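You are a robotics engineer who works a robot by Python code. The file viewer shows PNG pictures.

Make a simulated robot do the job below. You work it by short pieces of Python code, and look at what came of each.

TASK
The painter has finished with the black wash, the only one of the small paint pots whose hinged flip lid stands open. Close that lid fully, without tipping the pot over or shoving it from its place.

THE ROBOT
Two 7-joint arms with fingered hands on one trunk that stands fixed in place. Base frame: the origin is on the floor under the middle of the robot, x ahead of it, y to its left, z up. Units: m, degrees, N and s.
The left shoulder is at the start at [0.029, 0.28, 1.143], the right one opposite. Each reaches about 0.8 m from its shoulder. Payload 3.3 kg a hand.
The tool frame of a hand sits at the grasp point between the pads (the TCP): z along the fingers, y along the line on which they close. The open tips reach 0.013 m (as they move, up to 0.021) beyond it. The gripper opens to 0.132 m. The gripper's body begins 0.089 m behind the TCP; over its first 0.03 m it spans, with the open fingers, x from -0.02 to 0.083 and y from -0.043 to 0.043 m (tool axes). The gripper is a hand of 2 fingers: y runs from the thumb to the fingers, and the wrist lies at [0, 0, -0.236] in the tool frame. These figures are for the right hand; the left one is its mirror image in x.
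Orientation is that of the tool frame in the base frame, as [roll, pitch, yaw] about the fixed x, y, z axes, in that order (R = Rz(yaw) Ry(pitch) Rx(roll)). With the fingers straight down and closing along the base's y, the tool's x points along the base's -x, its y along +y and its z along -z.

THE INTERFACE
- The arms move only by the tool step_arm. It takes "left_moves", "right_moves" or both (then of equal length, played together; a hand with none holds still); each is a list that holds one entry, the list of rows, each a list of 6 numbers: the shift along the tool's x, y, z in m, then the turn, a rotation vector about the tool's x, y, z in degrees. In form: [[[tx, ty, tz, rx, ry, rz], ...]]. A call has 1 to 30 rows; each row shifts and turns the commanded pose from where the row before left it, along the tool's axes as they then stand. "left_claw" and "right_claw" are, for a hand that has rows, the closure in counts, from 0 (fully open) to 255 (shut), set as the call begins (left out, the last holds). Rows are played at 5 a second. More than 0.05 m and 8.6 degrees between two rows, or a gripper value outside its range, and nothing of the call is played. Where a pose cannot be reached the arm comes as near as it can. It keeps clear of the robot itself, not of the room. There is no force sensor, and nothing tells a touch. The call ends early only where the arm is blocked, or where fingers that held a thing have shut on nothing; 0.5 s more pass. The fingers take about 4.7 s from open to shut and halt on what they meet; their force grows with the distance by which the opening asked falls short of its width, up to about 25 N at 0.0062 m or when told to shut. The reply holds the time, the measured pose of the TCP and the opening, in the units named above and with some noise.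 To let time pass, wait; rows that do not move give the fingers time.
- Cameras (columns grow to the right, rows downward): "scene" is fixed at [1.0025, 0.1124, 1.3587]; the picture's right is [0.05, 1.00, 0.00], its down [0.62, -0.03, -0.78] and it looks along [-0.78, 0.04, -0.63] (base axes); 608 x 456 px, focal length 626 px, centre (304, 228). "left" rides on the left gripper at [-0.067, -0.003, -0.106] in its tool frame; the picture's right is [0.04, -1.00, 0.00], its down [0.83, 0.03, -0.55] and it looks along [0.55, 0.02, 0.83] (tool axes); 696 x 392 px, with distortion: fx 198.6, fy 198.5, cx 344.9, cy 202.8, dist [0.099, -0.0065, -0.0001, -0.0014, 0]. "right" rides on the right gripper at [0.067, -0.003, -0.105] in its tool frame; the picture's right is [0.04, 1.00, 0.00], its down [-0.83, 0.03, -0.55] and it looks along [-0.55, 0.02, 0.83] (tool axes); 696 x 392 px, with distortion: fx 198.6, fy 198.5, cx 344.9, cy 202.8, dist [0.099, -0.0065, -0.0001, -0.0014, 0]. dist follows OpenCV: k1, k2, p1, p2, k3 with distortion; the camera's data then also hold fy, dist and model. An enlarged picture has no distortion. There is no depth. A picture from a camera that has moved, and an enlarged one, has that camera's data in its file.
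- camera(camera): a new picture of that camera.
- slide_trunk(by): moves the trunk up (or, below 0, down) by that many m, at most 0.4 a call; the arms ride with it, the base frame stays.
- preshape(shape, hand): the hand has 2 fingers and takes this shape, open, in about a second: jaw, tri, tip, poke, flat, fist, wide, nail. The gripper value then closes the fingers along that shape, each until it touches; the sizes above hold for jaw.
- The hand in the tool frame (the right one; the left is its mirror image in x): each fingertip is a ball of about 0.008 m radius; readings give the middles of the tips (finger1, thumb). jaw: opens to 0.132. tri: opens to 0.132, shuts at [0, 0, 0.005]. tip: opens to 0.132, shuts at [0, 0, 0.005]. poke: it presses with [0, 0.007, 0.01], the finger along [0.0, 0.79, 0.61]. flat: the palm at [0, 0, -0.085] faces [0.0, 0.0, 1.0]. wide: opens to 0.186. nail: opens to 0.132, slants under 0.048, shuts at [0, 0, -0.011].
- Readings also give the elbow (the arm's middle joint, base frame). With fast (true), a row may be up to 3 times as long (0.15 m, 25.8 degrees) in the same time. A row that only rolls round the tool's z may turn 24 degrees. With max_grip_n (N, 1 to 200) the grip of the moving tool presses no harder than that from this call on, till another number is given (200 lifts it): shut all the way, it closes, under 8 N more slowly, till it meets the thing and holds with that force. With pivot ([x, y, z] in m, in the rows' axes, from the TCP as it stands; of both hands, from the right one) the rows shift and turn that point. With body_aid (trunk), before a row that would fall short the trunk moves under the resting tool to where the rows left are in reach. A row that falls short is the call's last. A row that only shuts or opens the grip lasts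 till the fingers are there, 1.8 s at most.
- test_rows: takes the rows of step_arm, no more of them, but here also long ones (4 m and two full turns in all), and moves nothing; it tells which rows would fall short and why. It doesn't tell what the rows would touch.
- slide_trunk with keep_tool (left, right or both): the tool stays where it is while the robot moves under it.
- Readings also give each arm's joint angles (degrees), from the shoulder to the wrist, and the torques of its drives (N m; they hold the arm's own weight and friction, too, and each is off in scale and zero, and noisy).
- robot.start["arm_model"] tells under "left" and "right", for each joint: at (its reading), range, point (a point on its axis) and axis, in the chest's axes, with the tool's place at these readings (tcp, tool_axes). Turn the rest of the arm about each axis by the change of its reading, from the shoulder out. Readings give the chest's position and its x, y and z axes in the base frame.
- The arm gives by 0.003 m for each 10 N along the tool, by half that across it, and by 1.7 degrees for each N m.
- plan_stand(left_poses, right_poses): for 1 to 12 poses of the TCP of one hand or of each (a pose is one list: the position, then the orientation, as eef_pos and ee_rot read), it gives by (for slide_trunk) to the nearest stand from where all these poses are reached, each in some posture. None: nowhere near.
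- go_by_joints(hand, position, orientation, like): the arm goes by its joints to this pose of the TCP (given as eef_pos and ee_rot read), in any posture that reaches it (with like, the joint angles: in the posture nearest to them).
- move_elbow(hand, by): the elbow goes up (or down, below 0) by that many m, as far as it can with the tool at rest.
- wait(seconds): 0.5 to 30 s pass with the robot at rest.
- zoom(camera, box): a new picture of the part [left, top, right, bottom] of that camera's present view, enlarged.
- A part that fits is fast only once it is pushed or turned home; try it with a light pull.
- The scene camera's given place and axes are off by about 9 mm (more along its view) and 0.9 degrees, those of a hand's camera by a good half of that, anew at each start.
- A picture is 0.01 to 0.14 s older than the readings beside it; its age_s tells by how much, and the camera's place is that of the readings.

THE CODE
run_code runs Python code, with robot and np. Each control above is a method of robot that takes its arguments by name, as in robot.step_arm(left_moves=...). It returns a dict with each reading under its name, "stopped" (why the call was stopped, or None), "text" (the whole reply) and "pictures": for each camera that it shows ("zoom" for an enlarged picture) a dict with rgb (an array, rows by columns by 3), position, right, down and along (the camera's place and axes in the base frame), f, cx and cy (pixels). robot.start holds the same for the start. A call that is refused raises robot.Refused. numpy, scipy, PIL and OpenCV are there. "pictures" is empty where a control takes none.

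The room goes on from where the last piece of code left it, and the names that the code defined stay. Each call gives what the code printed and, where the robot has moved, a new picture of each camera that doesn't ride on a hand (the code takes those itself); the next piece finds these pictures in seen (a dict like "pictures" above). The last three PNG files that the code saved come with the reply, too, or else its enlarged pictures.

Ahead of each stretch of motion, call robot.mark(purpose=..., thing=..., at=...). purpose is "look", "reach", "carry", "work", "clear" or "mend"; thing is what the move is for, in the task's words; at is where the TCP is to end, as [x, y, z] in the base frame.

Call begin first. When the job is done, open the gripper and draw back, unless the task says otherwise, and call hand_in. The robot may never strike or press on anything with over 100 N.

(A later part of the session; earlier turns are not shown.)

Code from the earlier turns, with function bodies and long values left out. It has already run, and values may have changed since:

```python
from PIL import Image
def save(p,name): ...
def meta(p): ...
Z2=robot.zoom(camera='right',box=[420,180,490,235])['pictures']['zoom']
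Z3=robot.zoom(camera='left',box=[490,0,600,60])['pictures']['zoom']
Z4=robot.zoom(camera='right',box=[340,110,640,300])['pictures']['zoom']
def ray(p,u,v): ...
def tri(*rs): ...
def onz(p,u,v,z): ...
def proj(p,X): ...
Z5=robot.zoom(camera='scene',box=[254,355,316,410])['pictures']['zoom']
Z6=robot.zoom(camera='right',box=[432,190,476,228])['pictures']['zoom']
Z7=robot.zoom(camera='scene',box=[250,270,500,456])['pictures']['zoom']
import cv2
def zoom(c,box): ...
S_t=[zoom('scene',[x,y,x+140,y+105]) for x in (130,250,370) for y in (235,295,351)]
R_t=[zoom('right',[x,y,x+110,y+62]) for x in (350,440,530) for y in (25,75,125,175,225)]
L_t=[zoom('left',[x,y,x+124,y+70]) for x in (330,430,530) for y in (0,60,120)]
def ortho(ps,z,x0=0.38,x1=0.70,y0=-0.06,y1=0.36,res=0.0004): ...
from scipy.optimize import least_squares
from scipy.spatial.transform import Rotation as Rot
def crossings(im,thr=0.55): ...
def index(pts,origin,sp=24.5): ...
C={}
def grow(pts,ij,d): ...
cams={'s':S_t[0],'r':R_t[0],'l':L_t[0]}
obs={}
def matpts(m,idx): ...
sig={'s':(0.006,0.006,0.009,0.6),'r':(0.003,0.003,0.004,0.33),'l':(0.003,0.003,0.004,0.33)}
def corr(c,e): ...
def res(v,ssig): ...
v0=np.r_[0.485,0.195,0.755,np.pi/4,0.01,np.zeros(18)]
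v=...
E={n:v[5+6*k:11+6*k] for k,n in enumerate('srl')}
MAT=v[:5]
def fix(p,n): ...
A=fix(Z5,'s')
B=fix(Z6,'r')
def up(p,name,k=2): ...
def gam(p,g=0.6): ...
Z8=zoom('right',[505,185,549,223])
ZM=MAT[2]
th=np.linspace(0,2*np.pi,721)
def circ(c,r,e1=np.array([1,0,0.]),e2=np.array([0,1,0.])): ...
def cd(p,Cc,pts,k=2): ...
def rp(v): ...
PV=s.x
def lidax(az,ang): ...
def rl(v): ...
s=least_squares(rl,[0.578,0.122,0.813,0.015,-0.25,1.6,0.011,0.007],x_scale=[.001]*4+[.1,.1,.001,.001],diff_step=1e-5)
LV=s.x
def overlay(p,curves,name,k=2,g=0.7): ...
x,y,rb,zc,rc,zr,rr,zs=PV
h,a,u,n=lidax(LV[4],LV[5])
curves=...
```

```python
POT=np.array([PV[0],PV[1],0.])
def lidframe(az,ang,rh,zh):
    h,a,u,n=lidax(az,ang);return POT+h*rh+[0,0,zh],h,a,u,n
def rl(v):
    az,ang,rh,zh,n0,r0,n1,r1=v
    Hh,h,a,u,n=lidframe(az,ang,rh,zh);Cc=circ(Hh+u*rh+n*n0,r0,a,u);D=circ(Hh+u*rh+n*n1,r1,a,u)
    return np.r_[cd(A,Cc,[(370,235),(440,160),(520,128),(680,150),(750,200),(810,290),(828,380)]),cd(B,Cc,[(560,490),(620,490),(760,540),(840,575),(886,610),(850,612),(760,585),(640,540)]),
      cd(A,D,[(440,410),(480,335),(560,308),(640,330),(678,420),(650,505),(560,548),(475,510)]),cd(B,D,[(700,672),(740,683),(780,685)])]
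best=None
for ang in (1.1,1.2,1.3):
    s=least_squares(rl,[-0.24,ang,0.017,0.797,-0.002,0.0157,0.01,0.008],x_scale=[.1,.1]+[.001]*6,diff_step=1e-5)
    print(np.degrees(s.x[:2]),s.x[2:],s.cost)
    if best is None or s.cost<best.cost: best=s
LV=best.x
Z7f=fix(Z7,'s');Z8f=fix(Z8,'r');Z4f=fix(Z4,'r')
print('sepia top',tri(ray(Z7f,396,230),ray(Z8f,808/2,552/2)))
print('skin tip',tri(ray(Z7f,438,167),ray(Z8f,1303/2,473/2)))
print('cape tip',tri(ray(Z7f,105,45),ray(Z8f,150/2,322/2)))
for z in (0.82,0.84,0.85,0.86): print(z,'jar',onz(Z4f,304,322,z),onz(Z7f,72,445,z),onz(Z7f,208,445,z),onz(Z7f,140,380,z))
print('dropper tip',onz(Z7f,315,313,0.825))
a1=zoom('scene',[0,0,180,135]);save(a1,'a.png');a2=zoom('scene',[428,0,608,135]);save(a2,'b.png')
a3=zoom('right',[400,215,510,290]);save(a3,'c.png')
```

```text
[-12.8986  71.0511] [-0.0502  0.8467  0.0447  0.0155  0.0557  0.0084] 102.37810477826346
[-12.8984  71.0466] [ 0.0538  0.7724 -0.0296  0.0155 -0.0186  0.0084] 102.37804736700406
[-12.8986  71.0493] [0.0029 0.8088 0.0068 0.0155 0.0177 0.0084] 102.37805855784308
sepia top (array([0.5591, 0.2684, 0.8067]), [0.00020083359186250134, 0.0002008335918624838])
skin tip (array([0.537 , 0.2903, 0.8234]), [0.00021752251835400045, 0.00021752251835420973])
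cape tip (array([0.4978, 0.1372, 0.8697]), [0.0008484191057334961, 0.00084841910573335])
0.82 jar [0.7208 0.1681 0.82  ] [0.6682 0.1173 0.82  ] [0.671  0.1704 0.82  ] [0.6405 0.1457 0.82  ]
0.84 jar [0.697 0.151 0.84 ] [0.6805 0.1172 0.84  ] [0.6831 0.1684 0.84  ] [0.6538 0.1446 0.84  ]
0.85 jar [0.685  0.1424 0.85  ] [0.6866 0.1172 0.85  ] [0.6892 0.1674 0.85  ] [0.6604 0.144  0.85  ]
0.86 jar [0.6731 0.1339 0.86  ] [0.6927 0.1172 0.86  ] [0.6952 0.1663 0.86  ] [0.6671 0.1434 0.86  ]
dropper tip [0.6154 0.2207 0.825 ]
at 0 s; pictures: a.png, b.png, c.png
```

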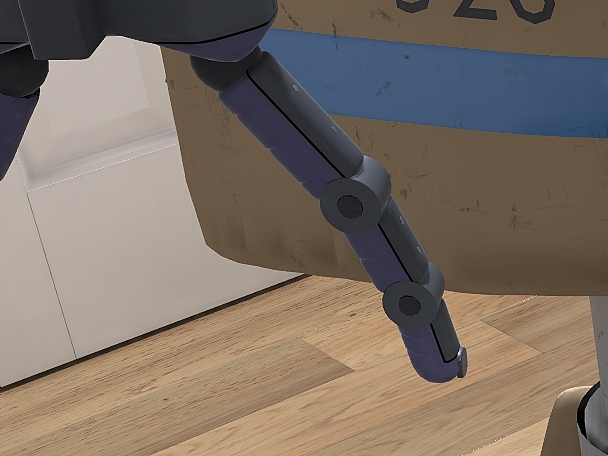

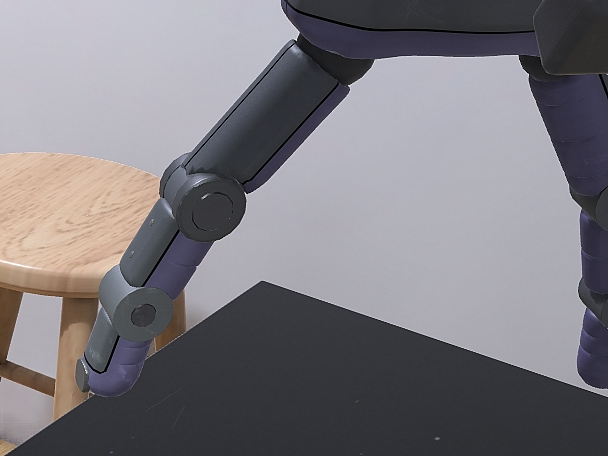

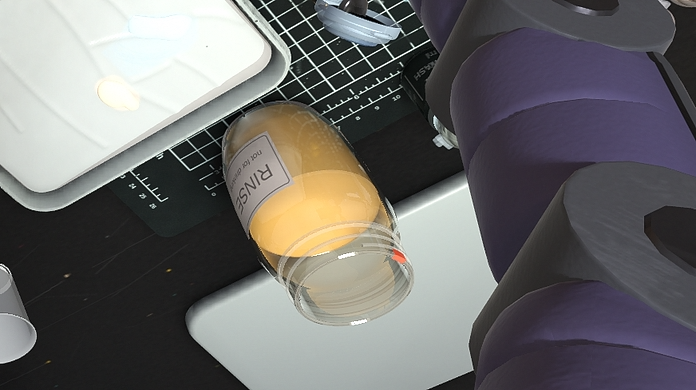

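```python
AM=robot.start['arm_model'];CH=np.array(robot.start['chest position']);CA=np.array(robot.start['chest axes']).T
def fk(hand,q,dz=0,full=False):
    m=AM[hand];R=np.eye(3);t=np.zeros(3);pts=[]
    for i in range(7):
        p=np.array(m['point'][i]);ax=np.array(m['axis'][i]);pts.append(R@p+t)
        Ri=Rot.from_rotvec(ax/np.linalg.norm(ax)*np.radians(q[i]-m['at'][i])).as_matrix()
        t=R@(p-Ri@p)+t;R=R@Ri
    o=CH+[0,0,dz]
    P=CA@(R@np.array(m['tcp'])+t)+o;Rt=CA@R@np.array(m['tool_axes']).T
    return (P,Rt,np.array(pts)@CA.T+o) if full else (P,Rt)
for hnd in ('left','right'):
    print(fk(hnd,AM[hnd]['at'])[0])
for e in (2,10,20,30,45,60):
    q=list(AM['left']['at']);q[3]=e;pts=fk('left',q,full=True)[2];print(e,np.linalg.norm(pts[5]-pts[1]))
print(pts[1])
def orient(hand,phi,tilt,roll=0):
    # fingers point to azimuth phi, tilt from straight down; roll 0 = camera on top
    p,t=np.radians([phi,tilt]);d=np.array([np.cos(p),np.sin(p),0]);z=d*np.sin(t)-np.array([0,0,1])*np.cos(t);c=d*np.cos(t)+np.array([0,0,1])*np.sin(t)
    x=c if hand=='right' else -c
    return np.c_[x,np.cross(z,x),z]@Rot.from_euler('z',roll,degrees=True).as_matrix()
def rpy(R): return Rot.from_matrix(R).as_euler('xyz',degrees=True)
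def pose(P,R): return [float(v) for v in np.r_[P,rpy(R)]]
for phi,tilt in ((45,60),(55,60),(65,60),(76,60),(55,50),(55,70)):
    r=robot.plan_stand(right_poses=[pose([0.566,0.126,0.781],orient('right',phi,tilt))]);print('R',phi,tilt,r['text'][:200])
for phi,tilt,roll in ((0,0,0),(-60,15,0),(-60,30,0),(-80,30,0),(-80,30,180),(-80,50,0),(-100,50,0)):
    r=robot.plan_stand(left_poses=[pose([0.59,0.12,0.825],orient('left',phi,tilt,roll))]);print('L',phi,tilt,r['text'][:200])
```

```text
[0.4478 0.375  1.0627]
[ 0.3908 -0.1083  1.0415]
2 0.5028634147442315
10 0.5050169236773546
20 0.50441407564396
30 0.5001568569582144
45 0.487009231137994
60 0.4659913742925981
[0.029  0.2805 1.1422]
R 45 60 by: -0.2
R 55 60 by: -0.3
R 65 60 by: -0.3
R 76 60 by: -0.3
R 55 50 by: -0.3
R 55 70 by: -0.2
L 0 0 by: None
L -60 15 by: -0.1
L -60 30 by: -0.2
L -80 30 by: -0.2
L -80 30 by: -0.2
L -80 50 by: -0.2
L -100 50 by: None
at 0 s; pictures: scene
```

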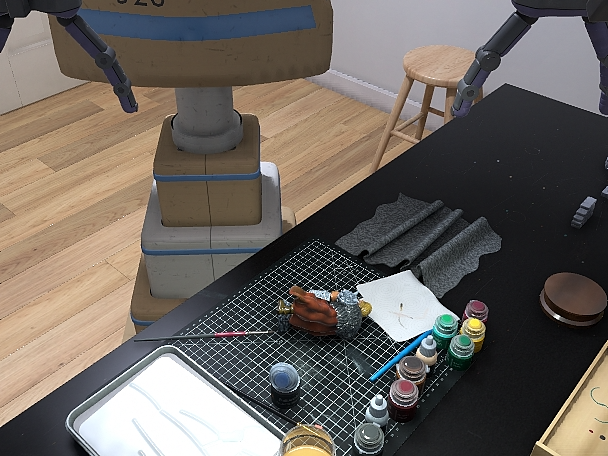

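```python
S0=fix(robot.start['pictures']['scene'],'s')
print('edge',[onz(S0,u,v,0.7595) for u,v in ((0,426),(170,313),(300,223),(505,84),(608,117))])
for zt in (0.78,0.785): print('tray',[onz(S0,u,v,zt) for u,v in ((168,346),(280,432),(67,420))])
for z in (0.8,0.7,0.6):
    out=[]
    for x in np.arange(0.50,0.76,0.02):
        r=robot.plan_stand(left_poses=[pose([x,0.28,z],orient('left',0,0))]);out.append((round(x,2),r['by']))
    print(z,[(float(a),b) for a,b in out])
c1=zoom('right',[280,0,520,135]);save(c1,'a.png')
c2=zoom('left',[380,190,696,392]);save(c2,'b.png')
print(robot.test_rows(right_moves=[[[-0.17,0.2,0.22,0,0,0]]])['text'])
```

```text
edge [array([ 0.585 , -0.1855,  0.7595]), array([ 0.425 , -0.0192,  0.7595]), array([0.2444, 0.1598, 0.7595]), array([-0.216 ,  0.6256,  0.7595]), array([-0.0652,  0.7858,  0.7595])]
tray [array([ 0.4984, -0.0113,  0.78  ]), array([0.6212, 0.1185, 0.78  ]), array([ 0.5953, -0.1069,  0.78  ])]
tray [array([ 0.5027, -0.0102,  0.785 ]), array([0.6245, 0.1185, 0.785 ]), array([ 0.5988, -0.105 ,  0.785 ])]
0.8 [(0.5, -0.2), (0.52, -0.2), (0.54, -0.2), (0.56, -0.1), (0.58, -0.2), (0.6, None), (0.62, None), (0.64, None), (0.66, None), (0.68, None), (0.7, None), (0.72, None), (0.74, None)]
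0.7 [(0.5, -0.2), (0.52, -0.3), (0.54, -0.3), (0.56, -0.3), (0.58, -0.2), (0.6, -0.3), (0.62, None), (0.64, None), (0.66, None), (0.68, None), (0.7, None), (0.72, None), (0.74, None)]
0.6 [(0.5, -0.3), (0.52, -0.3), (0.54, -0.4), (0.56, -0.4), (0.58, -0.4), (0.6, -0.3), (0.62, -0.4), (0.64, None), (0.66, None), (0.68, None), (0.7, None), (0.72, None), (0.74, None)]
right hand would fall short: row 1 (row 1: the arm would meet the robot's body; short by 0.24 m and 0.0 degrees; no clear posture reaches the last pose from here; with body_aid the robot looks for a place from which the rows are in reach)
right fingertips at the last pose, as now bent (base frame): [[0.563, 0.165, 0.816], [0.563, 0.017, 0.816]]
at 0 s; pictures: scene, a.png, b.png
```

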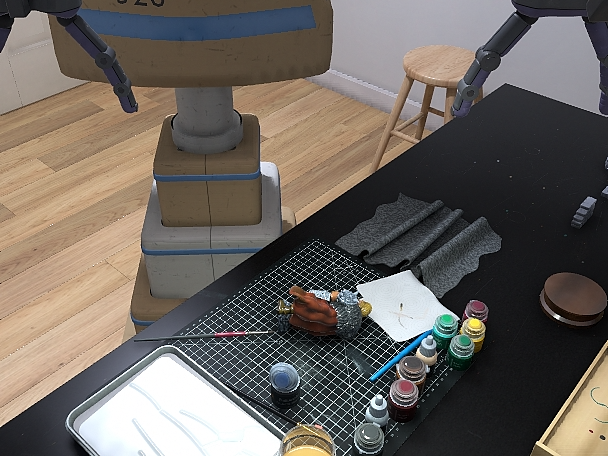

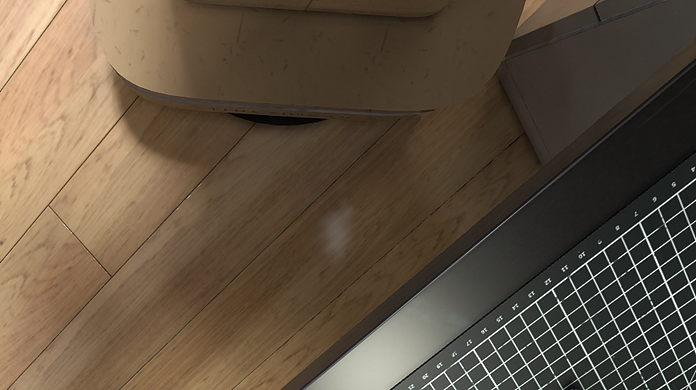

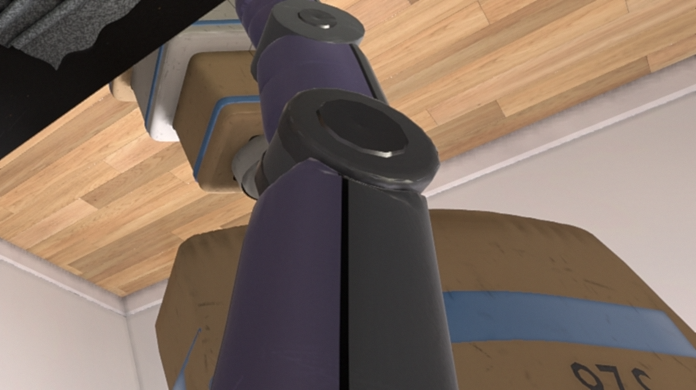

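```python
CH0=CH.copy();CA0=CA.copy()
def setchest(dz):
    global CH,CA
    b=np.radians(2.65-dz*45);CA=Rot.from_euler('y',b).as_matrix();CH=CH0+[-dz*0.27,0,dz]
def ik(hand,P,R,q0,w=0.0005):
    lo,hi=np.array(AM[hand]['range']).T
    def f(q):
        p,r=fk(hand,q);return np.r_[(p-P)*100,Rot.from_matrix(r@R.T).as_rotvec()*20,w*(q-q0)]
    s=least_squares(f,np.clip(q0,lo+.1,hi-.1),bounds=(lo,hi));return s.x,np.linalg.norm(s.fun[:6])
rng=np.random.default_rng(0)
def sols(hand,P,R,n=12):
    lo,hi=np.array(AM[hand]['range']).T;out=[]
    for i in range(n):
        q,e=ik(hand,P,R,np.array(AM[hand]['at']) if i==0 else rng.uniform(lo,hi))
        if e<0.05: out.append((q,fk(hand,q,full=True)[2][3],i))
    return out
setchest(-0.2)
np.set_printoptions(precision=3,suppress=True,linewidth=150)
for phi,tilt in ((55,60),(75,60)):
    print('R',phi,tilt)
    for q,e,i in sols('right',np.array([0.566,0.126,0.781]),orient('right',phi,tilt)): print(i,q.round(),e)
for phi,tilt,roll in ((-70,20,180),(-85,25,180),(-85,25,90),(-85,25,0)):
    print('L',phi,tilt,roll,'cam dir',-orient('left',phi,tilt,-roll)[:,0])
    for q,e,i in sols('left',np.array([0.59,0.12,0.825]),orient('left',phi,tilt,-roll),6): print(i,q.round(),e)
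```

```text
R 55 60
0 [ 82.   4. -61.  85. -48. -33. 172.] [ 0.363 -0.275  0.855]
5 [  97.    8.  -83.   87.  -36.  -24. -172.] [ 0.374 -0.29   0.918]
7 [  97.    8.  -83.   87.  -36.  -24. -172.] [ 0.374 -0.29   0.918]
8 [ 103.    7.  -93.   88.  -31.  -21. -166.] [ 0.375 -0.29   0.945]
R 75 60
0 [ 90.   5. -67.  68. -48.   0. 158.] [ 0.371 -0.28   0.891]
7 [ 69. -23.   9.  55. -78. -57. 110.] [ 0.326 -0.17   0.82 ]
8 [ 99.   8. -87.  72. -33.   8. 172.] [ 0.375 -0.292  0.93 ]
9 [ 115.    5. -119.   75.   -4.   14. -164.] [ 0.37  -0.28   0.994]
10 [ 110.    7. -109.   74.  -13.   13. -172.] [ 0.373 -0.288  0.975]
L -70 20 180 cam dir [-0.321  0.883 -0.342]
0 [ 126.    0. -109.   32.  -84.   42.  -34.] [0.351 0.254 1.054]
3 [ 142.    5. -147.   66.  -21.   56.   18.] [0.32  0.288 1.111]
L -85 25 180 cam dir [-0.079  0.903 -0.423]
0 [ 125.   -5. -131.   23.  -77.   69.  -50.] [0.355 0.235 1.039]
1 [ 109.   -0. -144.    2.   76.  101.   85.] [0.375 0.264 0.955]
4 [ 138.    7. -147.   60.  -14.   63.    5.] [0.331 0.302 1.093]
L -85 25 90 cam dir [0.996 0.087 0.   ]
0 [ 128.    2. -125.   37.  -68.   61. -129.] [0.351 0.268 1.057]
1 [ 113.  -15.   10.    2.   76. -107.   36.] [0.355 0.212 1.025]
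3 [ 110.  -15.    1.    6.   77. -115.   36.] [0.357 0.207 1.011]
L -85 25 0 cam dir [ 0.079 -0.903  0.423]
1 [ 128.    2. -125.   36.  -68.   62.  140.] [0.351 0.266 1.056]
2 [ 109.   -0. -144.    2.   76.  101.  -95.] [0.375 0.264 0.955]
5 [ 126.   -2. -127.   28.  -74.   65.  133.] [0.354 0.248 1.046]
at 0 s; pictures: none, as the robot has not moved
```

```python
np.set_printoptions(precision=4,suppress=True,linewidth=150)
Sf=[fix(p,'s') for p in S_t];Rf=[fix(p,'r') for p in R_t]
rows=[]
for z in (0.775,0.780,0.785):
    rows.append(np.hstack([ortho(t,z,0.48,0.66,-0.06,0.17,0.0004) for t in (Sf,Rf)]))
Image.fromarray(np.vstack(rows)).save('a.png')
```

```text
at 0 s; pictures: a.png
```

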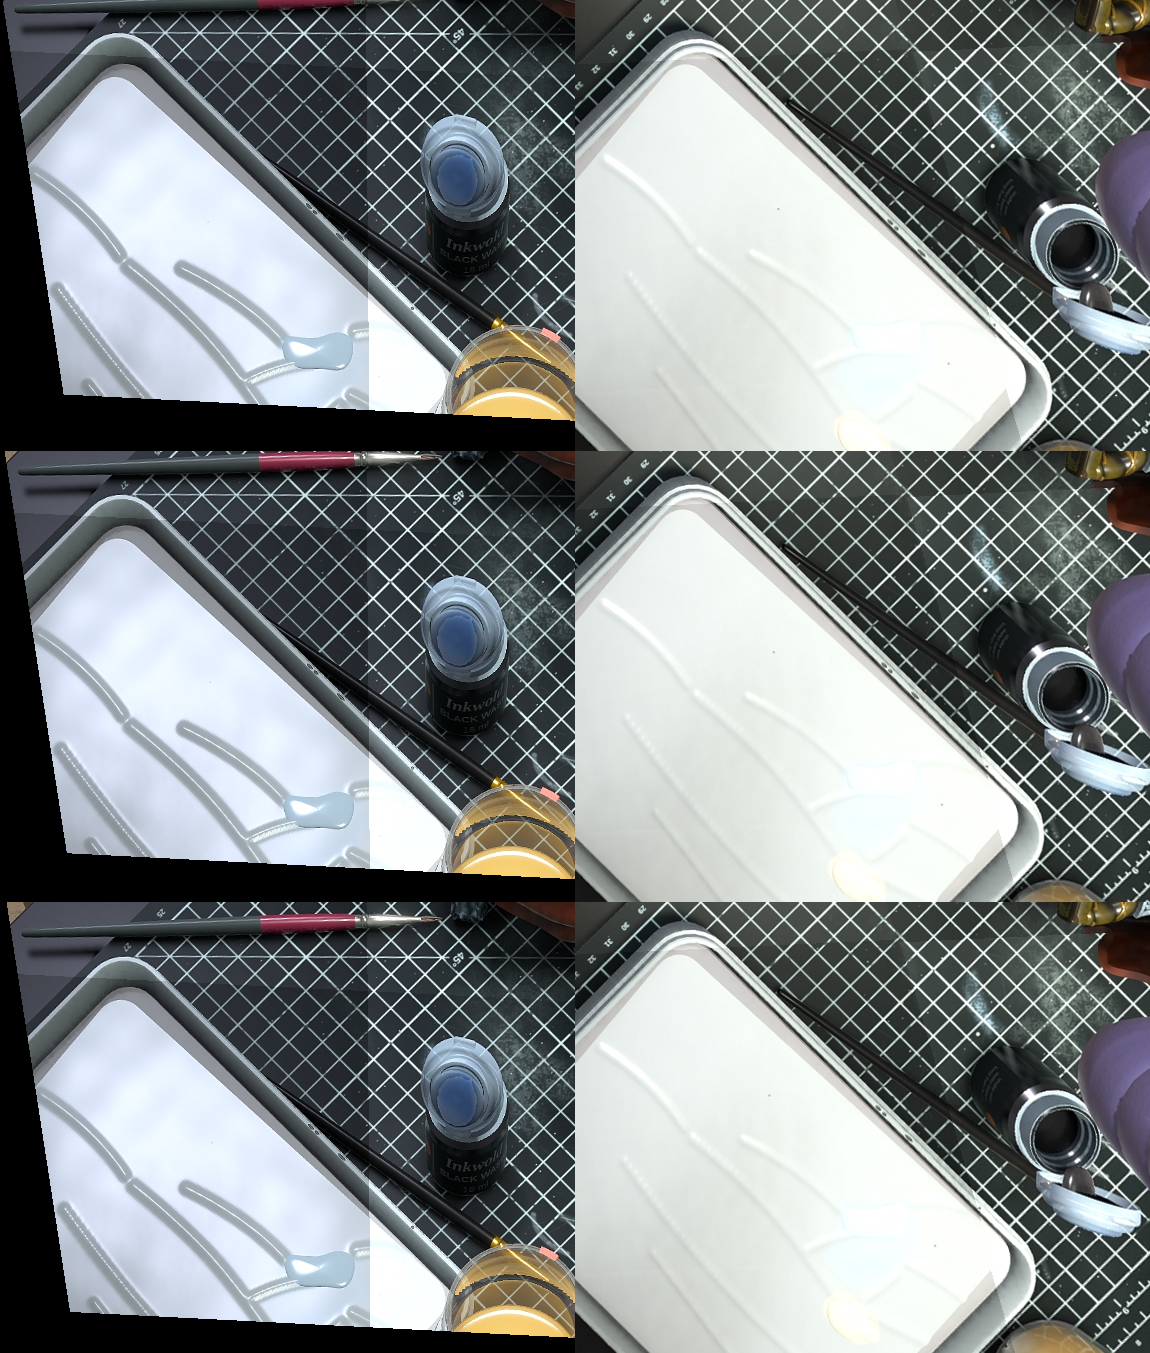

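```python
from scipy.spatial.transform import Slerp
AZ=np.radians(-13);h_,a_,_,_=lidax(AZ,0);Zv=np.array([0,0,1.])
def left_R(lean_h,lean_a):
    z=h_*np.tan(np.radians(lean_h))-a_*np.tan(np.radians(lean_a))-Zv;z/=np.linalg.norm(z)
    x=-h_-z*(-h_@z);x/=np.linalg.norm(x);return np.c_[x,np.cross(z,x),z]
RL=left_R(15,22);RR=orient('right',77,58)
def cur(st,hand): return np.array(st[hand+'_eef_pos']),Rot.from_euler('xyz',st[hand+'_ee_rot'],degrees=True).as_matrix()
def torows(P0,R0,poses):
    out=[]
    for P,R in poses:
        out.append([float(v) for v in np.r_[R0.T@(P-P0),Rot.from_matrix(R0.T@R).as_rotvec(degrees=True)]]);P0,R0=P,R
    return out
def path(P0,R0,P1,R1,n,via=None,ease=True):
    sl=Slerp([0,1],Rot.from_matrix([R0,R1]));out=[]
    for i in range(1,n+1):
        t=i/n
        if ease: t=t*t*(3-2*t)
        P=P0+(P1-P0)*t if via is None else (1-t)**2*P0+2*t*(1-t)*via+t*t*P1
        out.append((P,sl(min(t,1)).as_matrix()))
    return out
st=robot.start
G=POT+[0,0,0.784]-RR[:,2]*0.005
R1=G-RR[:,2]*0.115+[0,0,0.21];L1=np.array([0.545,0.175,0.925]);print(R1)
rr_=torows(*cur(st,'right'),path(*cur(st,'right'),R1,RR,25));ll_=torows(*cur(st,'left'),path(*cur(st,'left'),L1,RL,25))
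print(np.linalg.norm(np.array(rr_)[:,3:],axis=1).max())
t=robot.test_rows(left_moves=[ll_],right_moves=[rr_]);print(t)
print(robot.plan_stand(left_poses=[pose(POT+h_*0.035+[0,0,0.835],RL),pose(POT+[0,0,0.81],RL)],right_poses=[pose(G,RR),pose(G,RR)])['text'])
```

```text
[0.543  0.0273 1.0576]
6.843220205617572
{'stopped': None, 'text': 'every row is in reach\nleft fingertips at the last pose, as now bent (base frame): [[0.56, 0.24, 0.895], [0.529, 0.105, 0.951]]\nright fingertips at the last pose, as now bent (base frame): [[0.614, 0.014, 1.056], [0.47, 0.047, 1.056]]', 'every row is in reach': '', 'left fingertips at the last pose, as now bent (base frame)': [[0.56, 0.24, 0.895], [0.529, 0.105, 0.951]], 'right fingertips at the last pose, as now bent (base frame)': [[0.614, 0.014, 1.056], [0.47, 0.047, 1.056]], 'pictures': {}}
by: -0.2
at 0 s; pictures: scene
```

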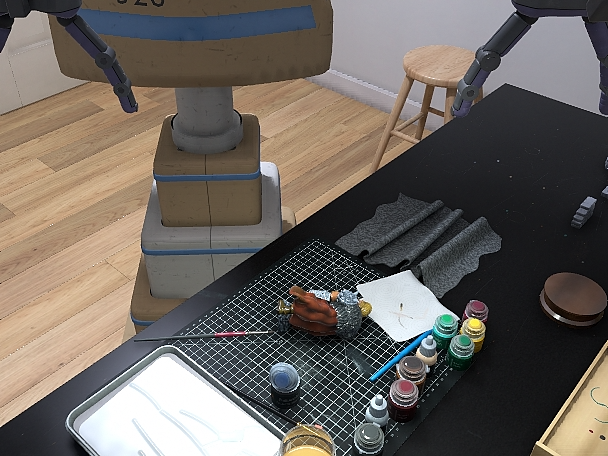

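```python
robot.mark(purpose='reach',thing='black wash pot',at=[float(v) for v in G])
st=robot.step_arm(left_moves=[ll_],right_moves=[rr_],left_claw=255,right_claw=158)
print(st['text'])
l=robot.camera(camera='left')['pictures']['left']; save(l,'l.png')
r=robot.camera(camera='right')['pictures']['right']; save(r,'r.png')
```

```text
clock: 6.3
left_eef_pos: [0.5428, 0.1742, 0.9287]
left_ee_rot: [-157.6, 12.8, 172.6]
left_opening: 0.0212
left_shape: jaw
left_fingertips: [[0.0004, 0.0041, 0.006], [0.0002, -0.0353, 0.0054]]
left_joint angles: [113.6, 24.4, -119.2, 71.0, -49.3, 32.5, -132.0]
left_joint torques: [15.32, 0.11, 3.92, -3.57, 0.47, 0.09, -0.04]
left_elbow: [0.2882, 0.3795, 1.2298]
right_eef_pos: [0.5405, 0.0251, 1.0585]
right_ee_rot: [-180.0, -58.3, 77.1]
right_opening: 0.0506
right_shape: jaw
right_fingertips: [[0.0001, 0.0333, 0.005], [-0.0004, -0.0334, 0.0032]]
right_joint angles: [91.5, 15.3, -61.8, 64.8, -62.7, 13.8, 155.5]
right_joint torques: [16.16, -0.76, 3.47, 1.81, 1.26, 0.35, -0.06]
right_elbow: [0.3135, -0.3325, 1.1494]
left joints allow a turn about the tool's z of: [60.0, -330.0]
right joints allow a turn about the tool's z of: [30.0, -360.0]
trunk travel left (down, up): [-0.425, 0.336]
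chest position: [0.0145, 0.0007, 1.1423]
chest axes: [[0.9989, 0.0, -0.047], [0.0, 1.0, -0.0004], [0.047, 0.0004, 0.9989]]
at 7 s; pictures: scene, l.png, r.png
```

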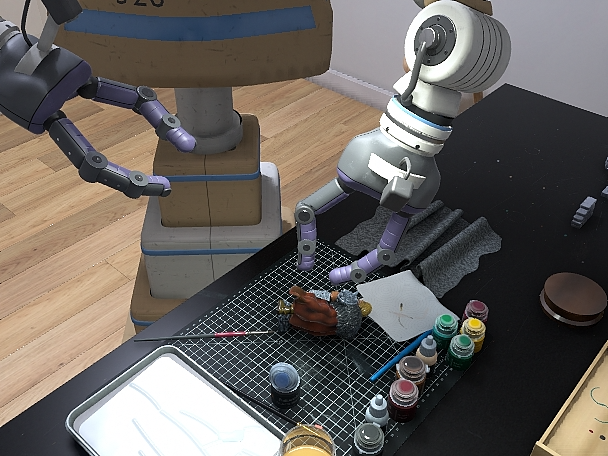

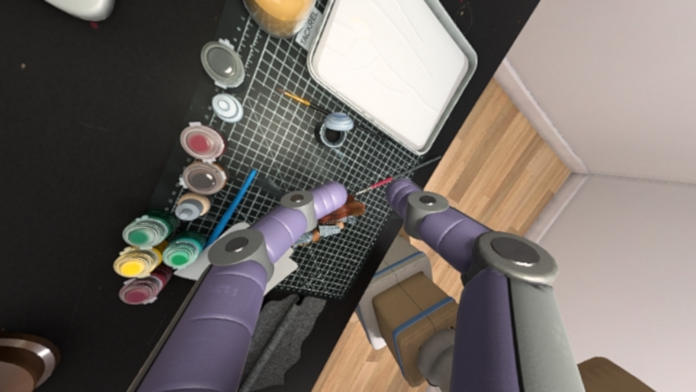

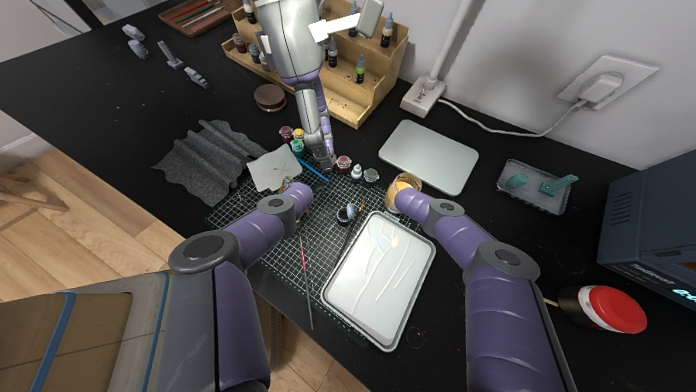

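```python
c=robot.camera(camera='left');print(c['text'])
def gridobs(tiles,n,thr=0.7):
    T=[fix(p,n) for p in tiles];im=ortho(T,MAT[2]);pts=crossings(im,thr)
    P=np.c_[0.38+pts[:,1]*0.0004,-0.06+pts[:,0]*0.0004,np.full(len(pts),MAT[2])]
    a=MAT[3];ij=np.c_[(P-MAT[:3])@[np.cos(a),np.sin(a),0],(P-MAT[:3])@[np.sin(a),-np.cos(a),0]]/0.01
    off=np.angle(np.exp(2j*np.pi*ij).mean(0))/2/np.pi;idx=np.round(ij-off)
    H,m=cv2.findHomography(pts,idx,cv2.RANSAC,0.04);m=m.ravel()>0
    c=T[0];Q=(P-c['position'])@np.c_[c['right'],c['down'],c['along']]
    print(n,len(pts),m.sum(),'offset (cells)',off)
    return (n,meta(tiles[0]),(Q[:,:2]/Q[:,2:])[m],idx[m]),im
VIEWS=[(n,meta(cams[n]),obs[n][0],obs[n][1]) for n in 'srl']
Lt=[zoom('left',[x,y,x+160,y+90]) for x in (200,310) for y in (40,120,200)]
Rt=[zoom('right',[x,y,x+110,y+62]) for x in (220,310) for y in (165,215,265)]
print([p['position'] for p in Lt])
vl,im1=gridobs(Lt,'l');vr,im2=gridobs(Rt,'r')
im0=ortho(Sf,MAT[2])
Image.fromarray(np.hstack([i[200:700,300:750] for i in (im0,im1,im2)])).save('a.png')
save(zoom('scene',[280,150,460,300]),'b.png')
LZ=zoom('left',[305,105,370,155]);save(LZ,'c.png')
```

```text
taken
[array([0.5904, 0.2056, 1.0394]), array([0.5904, 0.2056, 1.0394]), array([0.5904, 0.2056, 1.0394]), array([0.5904, 0.2056, 1.0394]), array([0.5904, 0.2056, 1.0394]), array([0.5904, 0.2056, 1.0394])]
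l 321 320 offset (cells) [ 0.3615 -0.2385]
r 285 283 offset (cells) [-0.2076 -0.0431]
at 7 s; pictures: a.png, b.png, c.png
```

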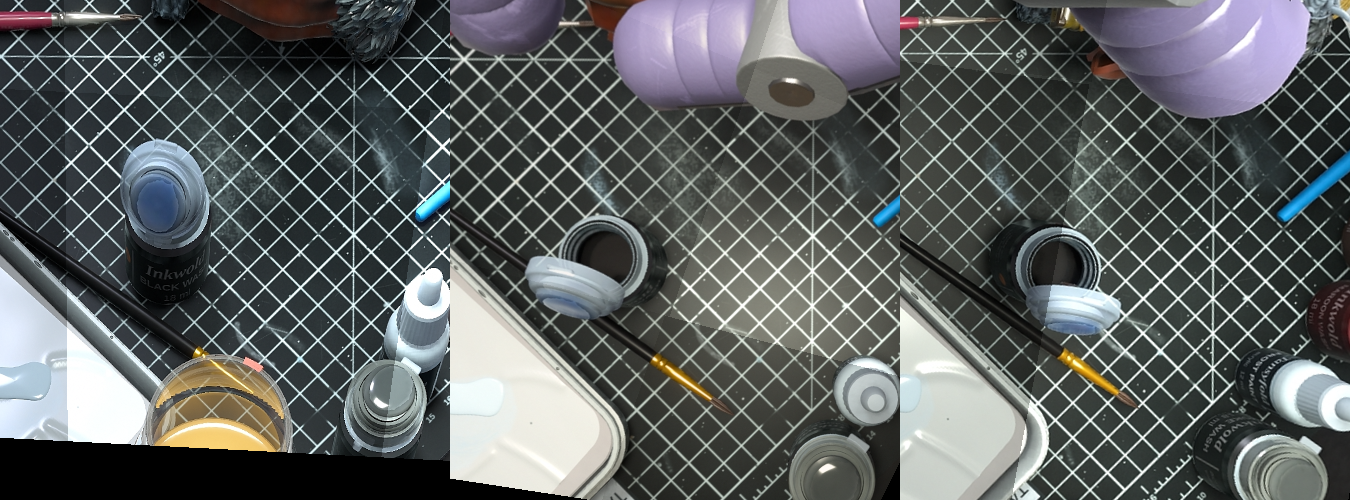

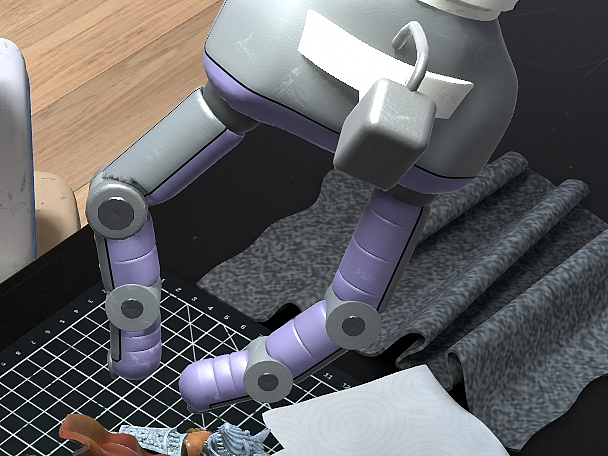

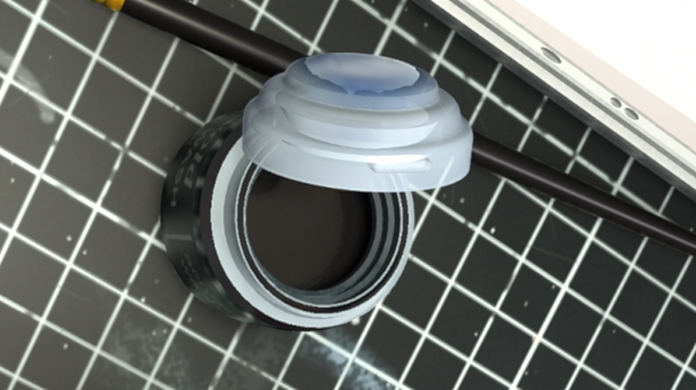

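```python
VIEWS+=[vl,vr]
STS=[robot.start,st]
robot.mark(purpose='reach',thing='black wash pot',at=[float(v) for v in G])
st=robot.slide_trunk(by=-0.2,keep_tool='left');print(st['text']);STS.append(st)
l=robot.camera(camera='left')['pictures']['left']; save(l,'l.png')
r=robot.camera(camera='right')['pictures']['right']; save(r,'r.png')
```

```text
clock: 10.7
left_eef_pos: [0.5437, 0.1747, 0.9292]
left_ee_rot: [-157.3, 12.9, 172.3]
left_opening: 0.0
left_shape: jaw
left_fingertips: [[0.0002, 0.0041, 0.0059], [-0.0001, -0.0091, 0.0041]]
left_joint angles: [145.0, 14.2, -127.7, 56.2, -63.6, 61.6, -136.9]
left_joint torques: [14.02, 1.62, 2.42, -4.54, 0.42, -0.06, 0.05]
left_elbow: [0.2717, 0.3308, 1.1371]
right_eef_pos: [0.5407, 0.0252, 0.8592]
right_ee_rot: [179.9, -58.4, 77.1]
right_opening: 0.0506
right_shape: jaw
right_fingertips: [[0.0001, 0.0333, 0.005], [-0.0004, -0.0334, 0.0032]]
right_joint angles: [88.2, 10.9, -37.2, 70.0, -79.5, -4.2, 151.3]
right_joint torques: [14.83, -1.75, 2.82, 3.03, 1.29, 0.32, -0.13]
right_elbow: [0.3419, -0.3171, 0.9064]
trunk travel left (down, up): [-0.225, 0.536]
chest position: [0.0391, 0.0007, 0.9424]
chest axes: [[0.9853, -0.0001, -0.171], [0.0, 1.0, -0.0003], [0.171, 0.0003, 0.9853]]
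at 11 s; pictures: scene, l.png, r.png
```

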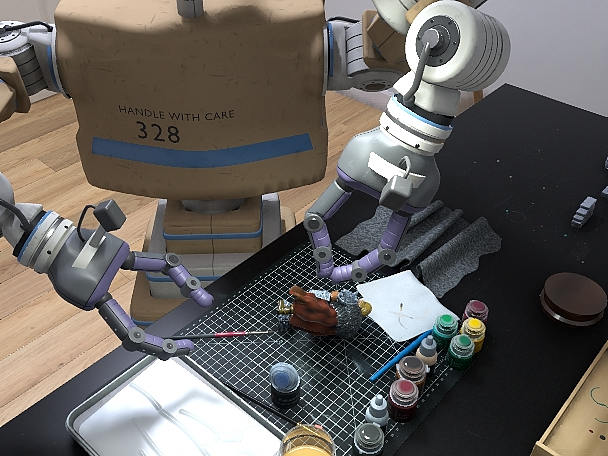

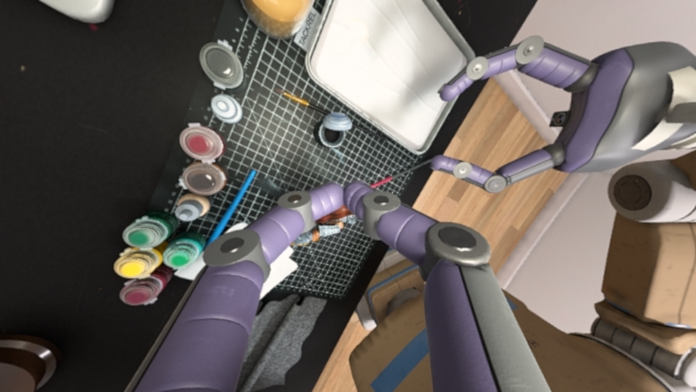

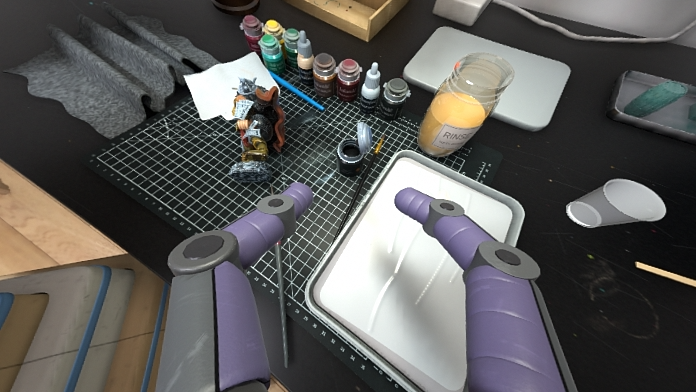

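```python
Lt=[zoom('left',[x,y,x+160,y+90]) for x in (200,310) for y in (40,120,200)]
Rt=[zoom('right',[x,y,x+200,y+112]) for x in (90,270) for y in (80,170)]
vl,im1=gridobs(Lt,'l');vr,im2=gridobs(Rt,'r');VIEWS+=[vl,vr]
def BA():
    nv=len(VIEWS)
    def camp(v,i):
        n,c,_,_=VIEWS[i];k='srl'.index(n);return corr(c,v[4+6*k:10+6*k]+v[22+6*i:28+6*i])
    def f(v):
        out=[]
        for k,n in enumerate('srl'):
            e=v[4+6*k:10+6*k];out+=[e[:3]/np.array(sig[n][:3]),e[3:]/np.radians(sig[n][3])]
        for i,(n,c,uv,idx) in enumerate(VIEWS):
            o,Rc=camp(v,i);Q=(matpts(np.r_[v[:4],0.01],idx)-o)@Rc
            e=v[22+6*i:28+6*i];out+=[((Q[:,:2]/Q[:,2:]-uv)/0.001).ravel(),e[:3]/0.001,e[3:]/np.radians(0.2)]
        return np.concatenate(out)
    s=least_squares(f,np.r_[MAT[:4],E['s'],E['r'],E['l'],np.zeros(6*nv)],x_scale=0.01);v=s.x
    sd=np.sqrt(np.diag(np.linalg.inv(s.jac.T@s.jac)));print('mat',v[:3],np.degrees(v[3]),'sd',sd[:3],s.cost)
    for k,n in enumerate('srl'): print(n,v[4+6*k:7+6*k],np.degrees(v[7+6*k:10+6*k]))
    for i in range(nv): print(' view',VIEWS[i][0],v[22+6*i:25+6*i],np.degrees(v[25+6*i:28+6*i]))
    return v
vb=BA()
def pnp(view):
    n,c,uv,idx=view
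    def f(e):
        o,Rc=corr(c,e);Q=(matpts(MAT,idx)-o)@Rc;return (Q[:,:2]/Q[:,2:]-uv).ravel()*1000
    s=least_squares(f,E[n],x_scale=0.01);o,Rc=corr(c,s.x);return dict(position=o,right=Rc[:,0],down=Rc[:,1],along=Rc[:,2])
CL=pnp(vl);CR=pnp(vr)
F1=fix(zoom('scene',[100,250,240,370]),'s');F2={**zoom('left',[410,20,580,205]),**CL};F3=fix(zoom('scene',[290,180,430,290]),'s')
save(F1,'a.png');save(F2,'b.png');save(F3,'c.png')
```

```text
l 311 310 offset (cells) [-0.4416 -0.2552]
r 304 302 offset (cells) [-0.1948  0.2011]
mat [0.483  0.2022 0.7603] 44.79985008194558 sd [0.0012 0.0009 0.0015] 81.59607341425846
s [ 0.0032 -0.0015  0.0041] [-0.1793  0.6761 -0.2221]
r [-0.0022  0.0025 -0.003 ] [ 0.1771  0.2337 -0.2   ]
l [-0.002  -0.0023  0.0058] [-0.4946 -0.2202  0.1956]
 view s [ 0.0001 -0.      0.0001] [-0.0199  0.0751 -0.0247]
 view r [ 0.0007 -0.      0.0029] [ 0.0066 -0.1532 -0.0163]
 view l [0.0001 0.0006 0.0026] [-0.0772 -0.1068  0.0487]
 view l [0.0028 0.0009 0.001 ] [-0.081   0.0513 -0.0123]
 view r [-0.0004  0.0004 -0.0016] [ 0.1017  0.1512 -0.0176]
 view l [-0.0031 -0.0017 -0.0032] [-0.0235 -0.0254  0.0354]
 view r [-0.0005 -0.0001 -0.0016] [-0.0432  0.0878 -0.0396]
at 11 s; pictures: a.png, b.png, c.png
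```

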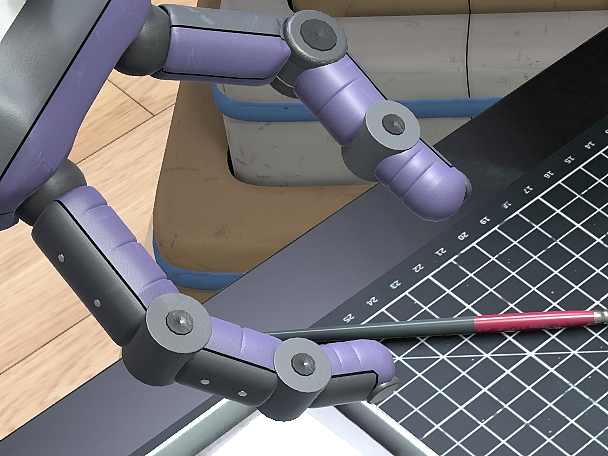

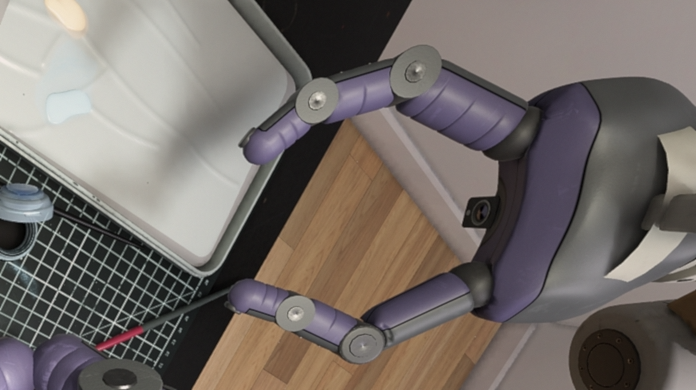

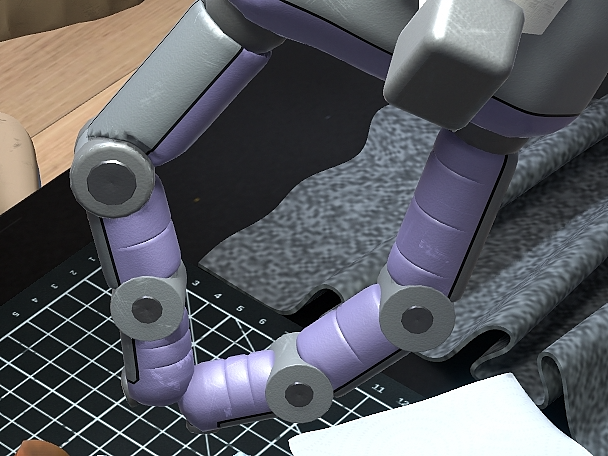

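```python
vl[3][:,0]-=1
vb=BA();CL=pnp(vl);F2.update(CL)
PR,RRm=cur(st,'right');PL,RLm=cur(st,'left')
for nm,p1,p2 in (('f1 dist',(305,364),(317,100)),('f1 mid',(180,321),(416,71)),('th dist',(394,124),(296,313)),('th mid',(320,33),(364,346)),('f1 tip',(368,366),(262,148)),('th tip',(438,194),(246,296))):
    X,e=tri(ray(F1,*p1),ray(F2,*p2));print(nm,X,RRm.T@(X-PR),round(e[0],4))
print('right cam in tool',RRm.T@(CR['position']-PR),'left cam in tool',RLm.T@(CL['position']-PL))
F4={**zoom('left',[270,160,420,245]),**CL};save(F4,'a.png')
F5={**zoom('right',[310,115,410,185]),**CR}
Hh,h,a,u,n=lidframe(AZ,np.radians(71),0.0168,0.799)
overlay(F5,curves[:4]+[circ(Hh+u*0.0168+n*0.0078,0.0095,a,u),circ(Hh+u*0.0168-n*0.0032,0.0156,a,u),np.array([Hh-a*.005,Hh+a*.005])],'b.png')
rows=torows(PR,RRm,path(PR,RRm,G,RR,12));print(robot.test_rows(right_moves=[rows])['text'])
rows=torows(PL,RLm,path(PL,RLm,POT+h_*0.033+[0,0,0.83],RL,12));print(robot.test_rows(left_moves=[rows])['text'])
```

```text
mat [0.4836 0.203  0.758 ] 44.94405196612172 sd [0.0012 0.0009 0.0015] 66.40835218378444
s [0.0052 0.0005 0.0049] [-0.1854  0.5824 -0.3055]
r [-0.0015  0.0024 -0.0005] [ 0.1805  0.2235 -0.315 ]
l [-0.0009 -0.002   0.0088] [-0.4597 -0.1689  0.0807]
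 view s [0.0001 0.     0.0001] [-0.0206  0.0647 -0.0339]
 view r [0.0004 0.     0.003 ] [ 0.0021 -0.0685 -0.0237]
 view l [-0.0018 -0.0008  0.0014] [-0.0852 -0.0874  0.0309]
 view l [-0.0001 -0.0002 -0.0006] [-0.057   0.0284 -0.0269]
 view r [-0.0003  0.0004 -0.0015] [ 0.1053  0.1121 -0.0365]
 view l [ 0.0018  0.0007 -0.0002] [-0.0266 -0.003   0.0256]
 view r [-0.0003 -0.0001 -0.0015] [-0.0411  0.0385 -0.0555]
f1 dist [0.5859 0.0131 0.8817] [ 0.0183  0.0468 -0.0132] 0.0
f1 mid [ 0.5861 -0.016   0.8999] [ 0.0189  0.0535 -0.0468] 0.0001
th dist [0.5004 0.0295 0.8844] [ 0.019  -0.0402 -0.0174] 0.0
th mid [0.4798 0.0085 0.9019] [ 0.0207 -0.0556 -0.048 ] 0.0002
f1 tip [0.5734 0.0264 0.8657] [0.01   0.0316 0.0038] 0.0002
th tip [0.5102 0.0409 0.8659] [ 0.0102 -0.0332  0.0036] 0.0004
right cam in tool [ 0.0681 -0.0061 -0.1119] left cam in tool [-0.0637 -0.0069 -0.1009]
every row is in reach
right fingertips at the last pose, as now bent (base frame): [[0.598, 0.12, 0.783], [0.532, 0.134, 0.783]]
every row is in reach
left fingertips at the last pose, as now bent (base frame): [[0.599, 0.12, 0.822], [0.596, 0.109, 0.828]]
at 11 s; pictures: scene, a.png, b.png
```

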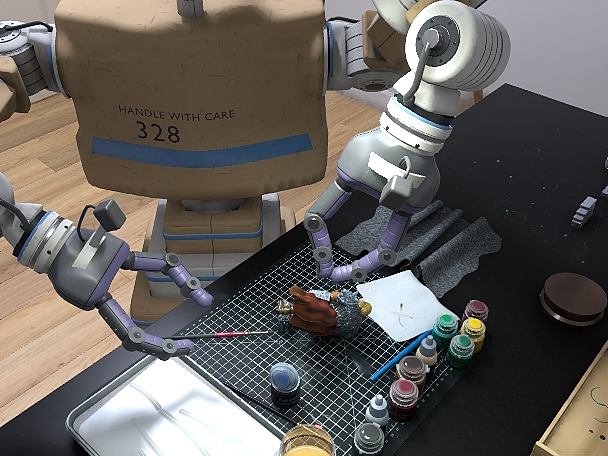

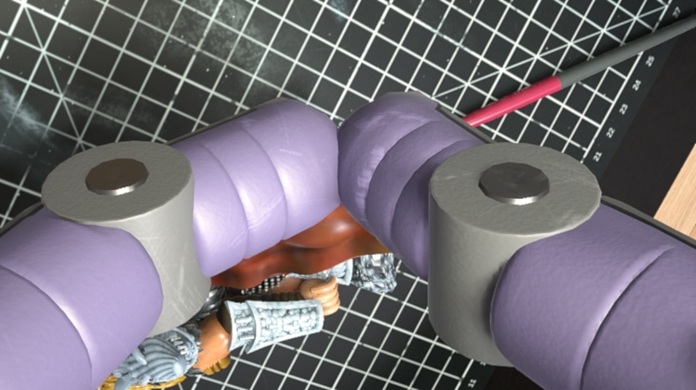

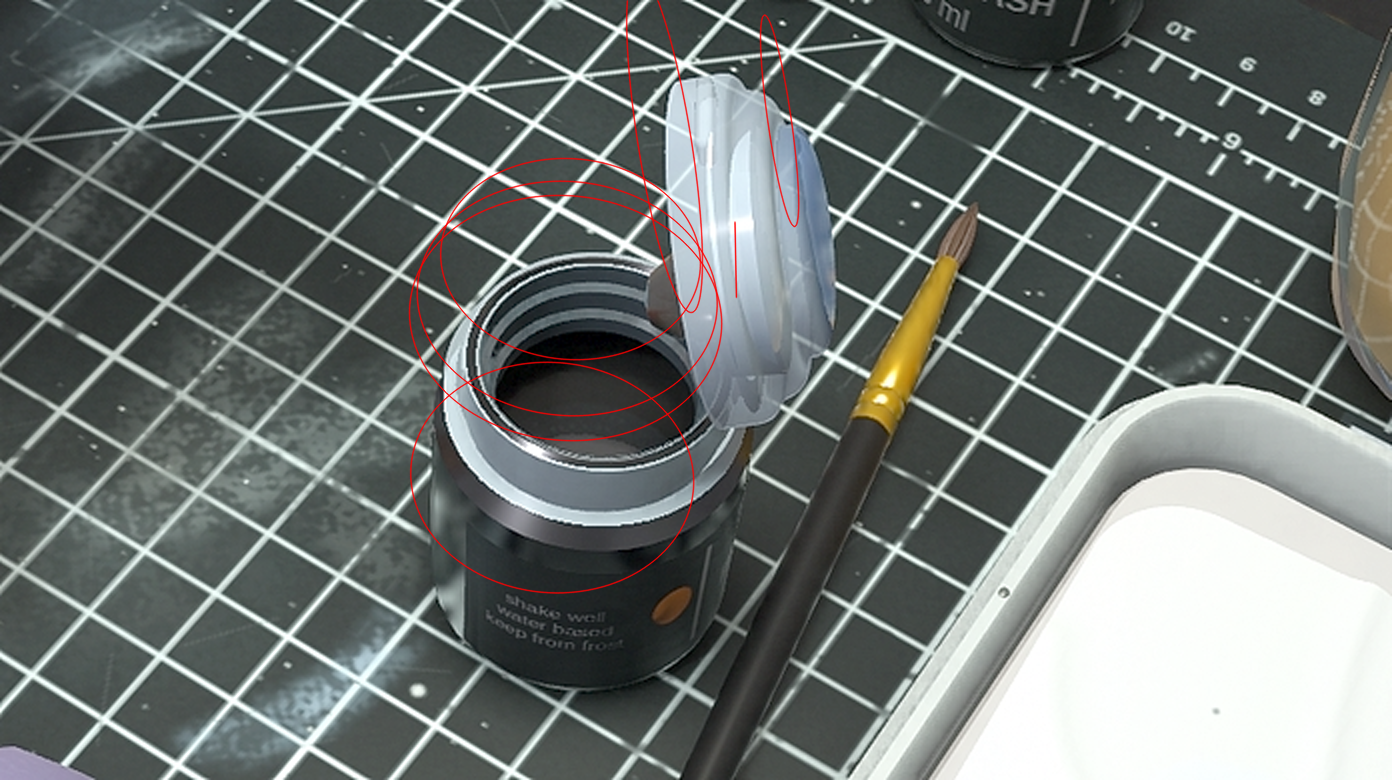

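```python
for i in (4,6): VIEWS[i][3][:]+= [1,-1]
vb=BA();CR=pnp(VIEWS[6]);F5.update(CR)
print('right cam in tool',RRm.T@(CR['position']-PR))
def lidcurves(ang):
    Hh,h,a,u,n=lidframe(AZ,np.radians(ang),0.0168,0.799)
    return [circ(Hh+u*0.0168+n*0.0078,0.0095,a,u),circ(Hh+u*0.0168-n*0.0032,0.0156,a,u),np.array([Hh-a*.005,Hh+a*.005])]
overlay(F5,curves[:4]+lidcurves(71),'b.png')
LZ={**zoom('left',[305,105,370,155]),**CL};overlay(LZ,curves[:4]+lidcurves(71),'a.png')
for nm,p1,p2 in (('f1 dist',(299,394),(117,176)),('th dist',(146,310),(514,181)),('f1 tip',(211,400),(288,150)),('th tip',(162,377),(391,144))):
    X,e=tri(ray(F3,*p1),ray(F4,*p2));print(nm,X,RLm.T@(X+vb[:3]-MAT[:3]-PL),round(e[0],4))
for nm,p1,p2 in (('f1 dist',(305,364),(317,100)),('f1 mid',(180,321),(416,71)),('th dist',(394,124),(296,313)),('th mid',(320,33),(364,346)),('f1 tip',(368,366),(262,148)),('th tip',(438,194),(246,296))):
    X,e=tri(ray(F1,*p1),ray(F2,*p2));print(nm,X,RRm.T@(X+vb[:3]-MAT[:3]-PR),round(e[0],4))
```

```text
mat [0.4809 0.1972 0.7548] 44.92812792315373 sd [0.0012 0.0009 0.0015] 63.50543297437039
s [-0.0005  0.0015  0.0087] [-0.1886  0.5786 -0.2893]
r [-0.0062 -0.0025  0.0038] [ 0.1851  0.234  -0.3004]
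l [ 0.004  -0.0025  0.0137] [-0.4627 -0.1715  0.096 ]
 view s [-0.      0.      0.0001] [-0.021   0.0643 -0.0321]
 view r [-0.0006  0.0006 -0.0001] [-0.0051 -0.0725 -0.017 ]
 view l [-0.0009 -0.0002  0.0006] [-0.0846 -0.0819  0.0385]
 view l [-0.0003 -0.0005 -0.0001] [-0.058   0.0253 -0.0279]
 view r [-0.0001 -0.0002  0.0001] [ 0.1195  0.1222 -0.0377]
 view l [0.0016 0.0004 0.0003] [-0.0274 -0.0063  0.0246]
 view r [ 0.     -0.0007  0.0002] [-0.0463  0.0363 -0.0556]
right cam in tool [ 0.0753 -0.0092 -0.1001]
f1 dist [0.5563 0.1993 0.9408] [-0.0084  0.019  -0.0101] 0.0001
th dist [0.5471 0.1633 0.9604] [-0.0086 -0.0228 -0.0144] 0.0001
f1 tip [0.5492 0.1792 0.9333] [-0.0025  0.0022  0.0038] 0.0003
th tip [0.547  0.1677 0.939 ] [-0.0032 -0.0108  0.003 ] 0.0
f1 dist [0.5859 0.0131 0.8817] [ 0.0092  0.0458 -0.0131] 0.0
f1 mid [ 0.5861 -0.016   0.8999] [ 0.0099  0.0525 -0.0467] 0.0001
th dist [0.5004 0.0295 0.8844] [ 0.0099 -0.0413 -0.0173] 0.0
th mid [0.4798 0.0085 0.9019] [ 0.0117 -0.0566 -0.0479] 0.0002
f1 tip [0.5734 0.0264 0.8657] [0.0009 0.0306 0.0039] 0.0002
th tip [0.5102 0.0409 0.8659] [ 0.0011 -0.0343  0.0037] 0.0004
at 11 s; pictures: b.png, a.png
```

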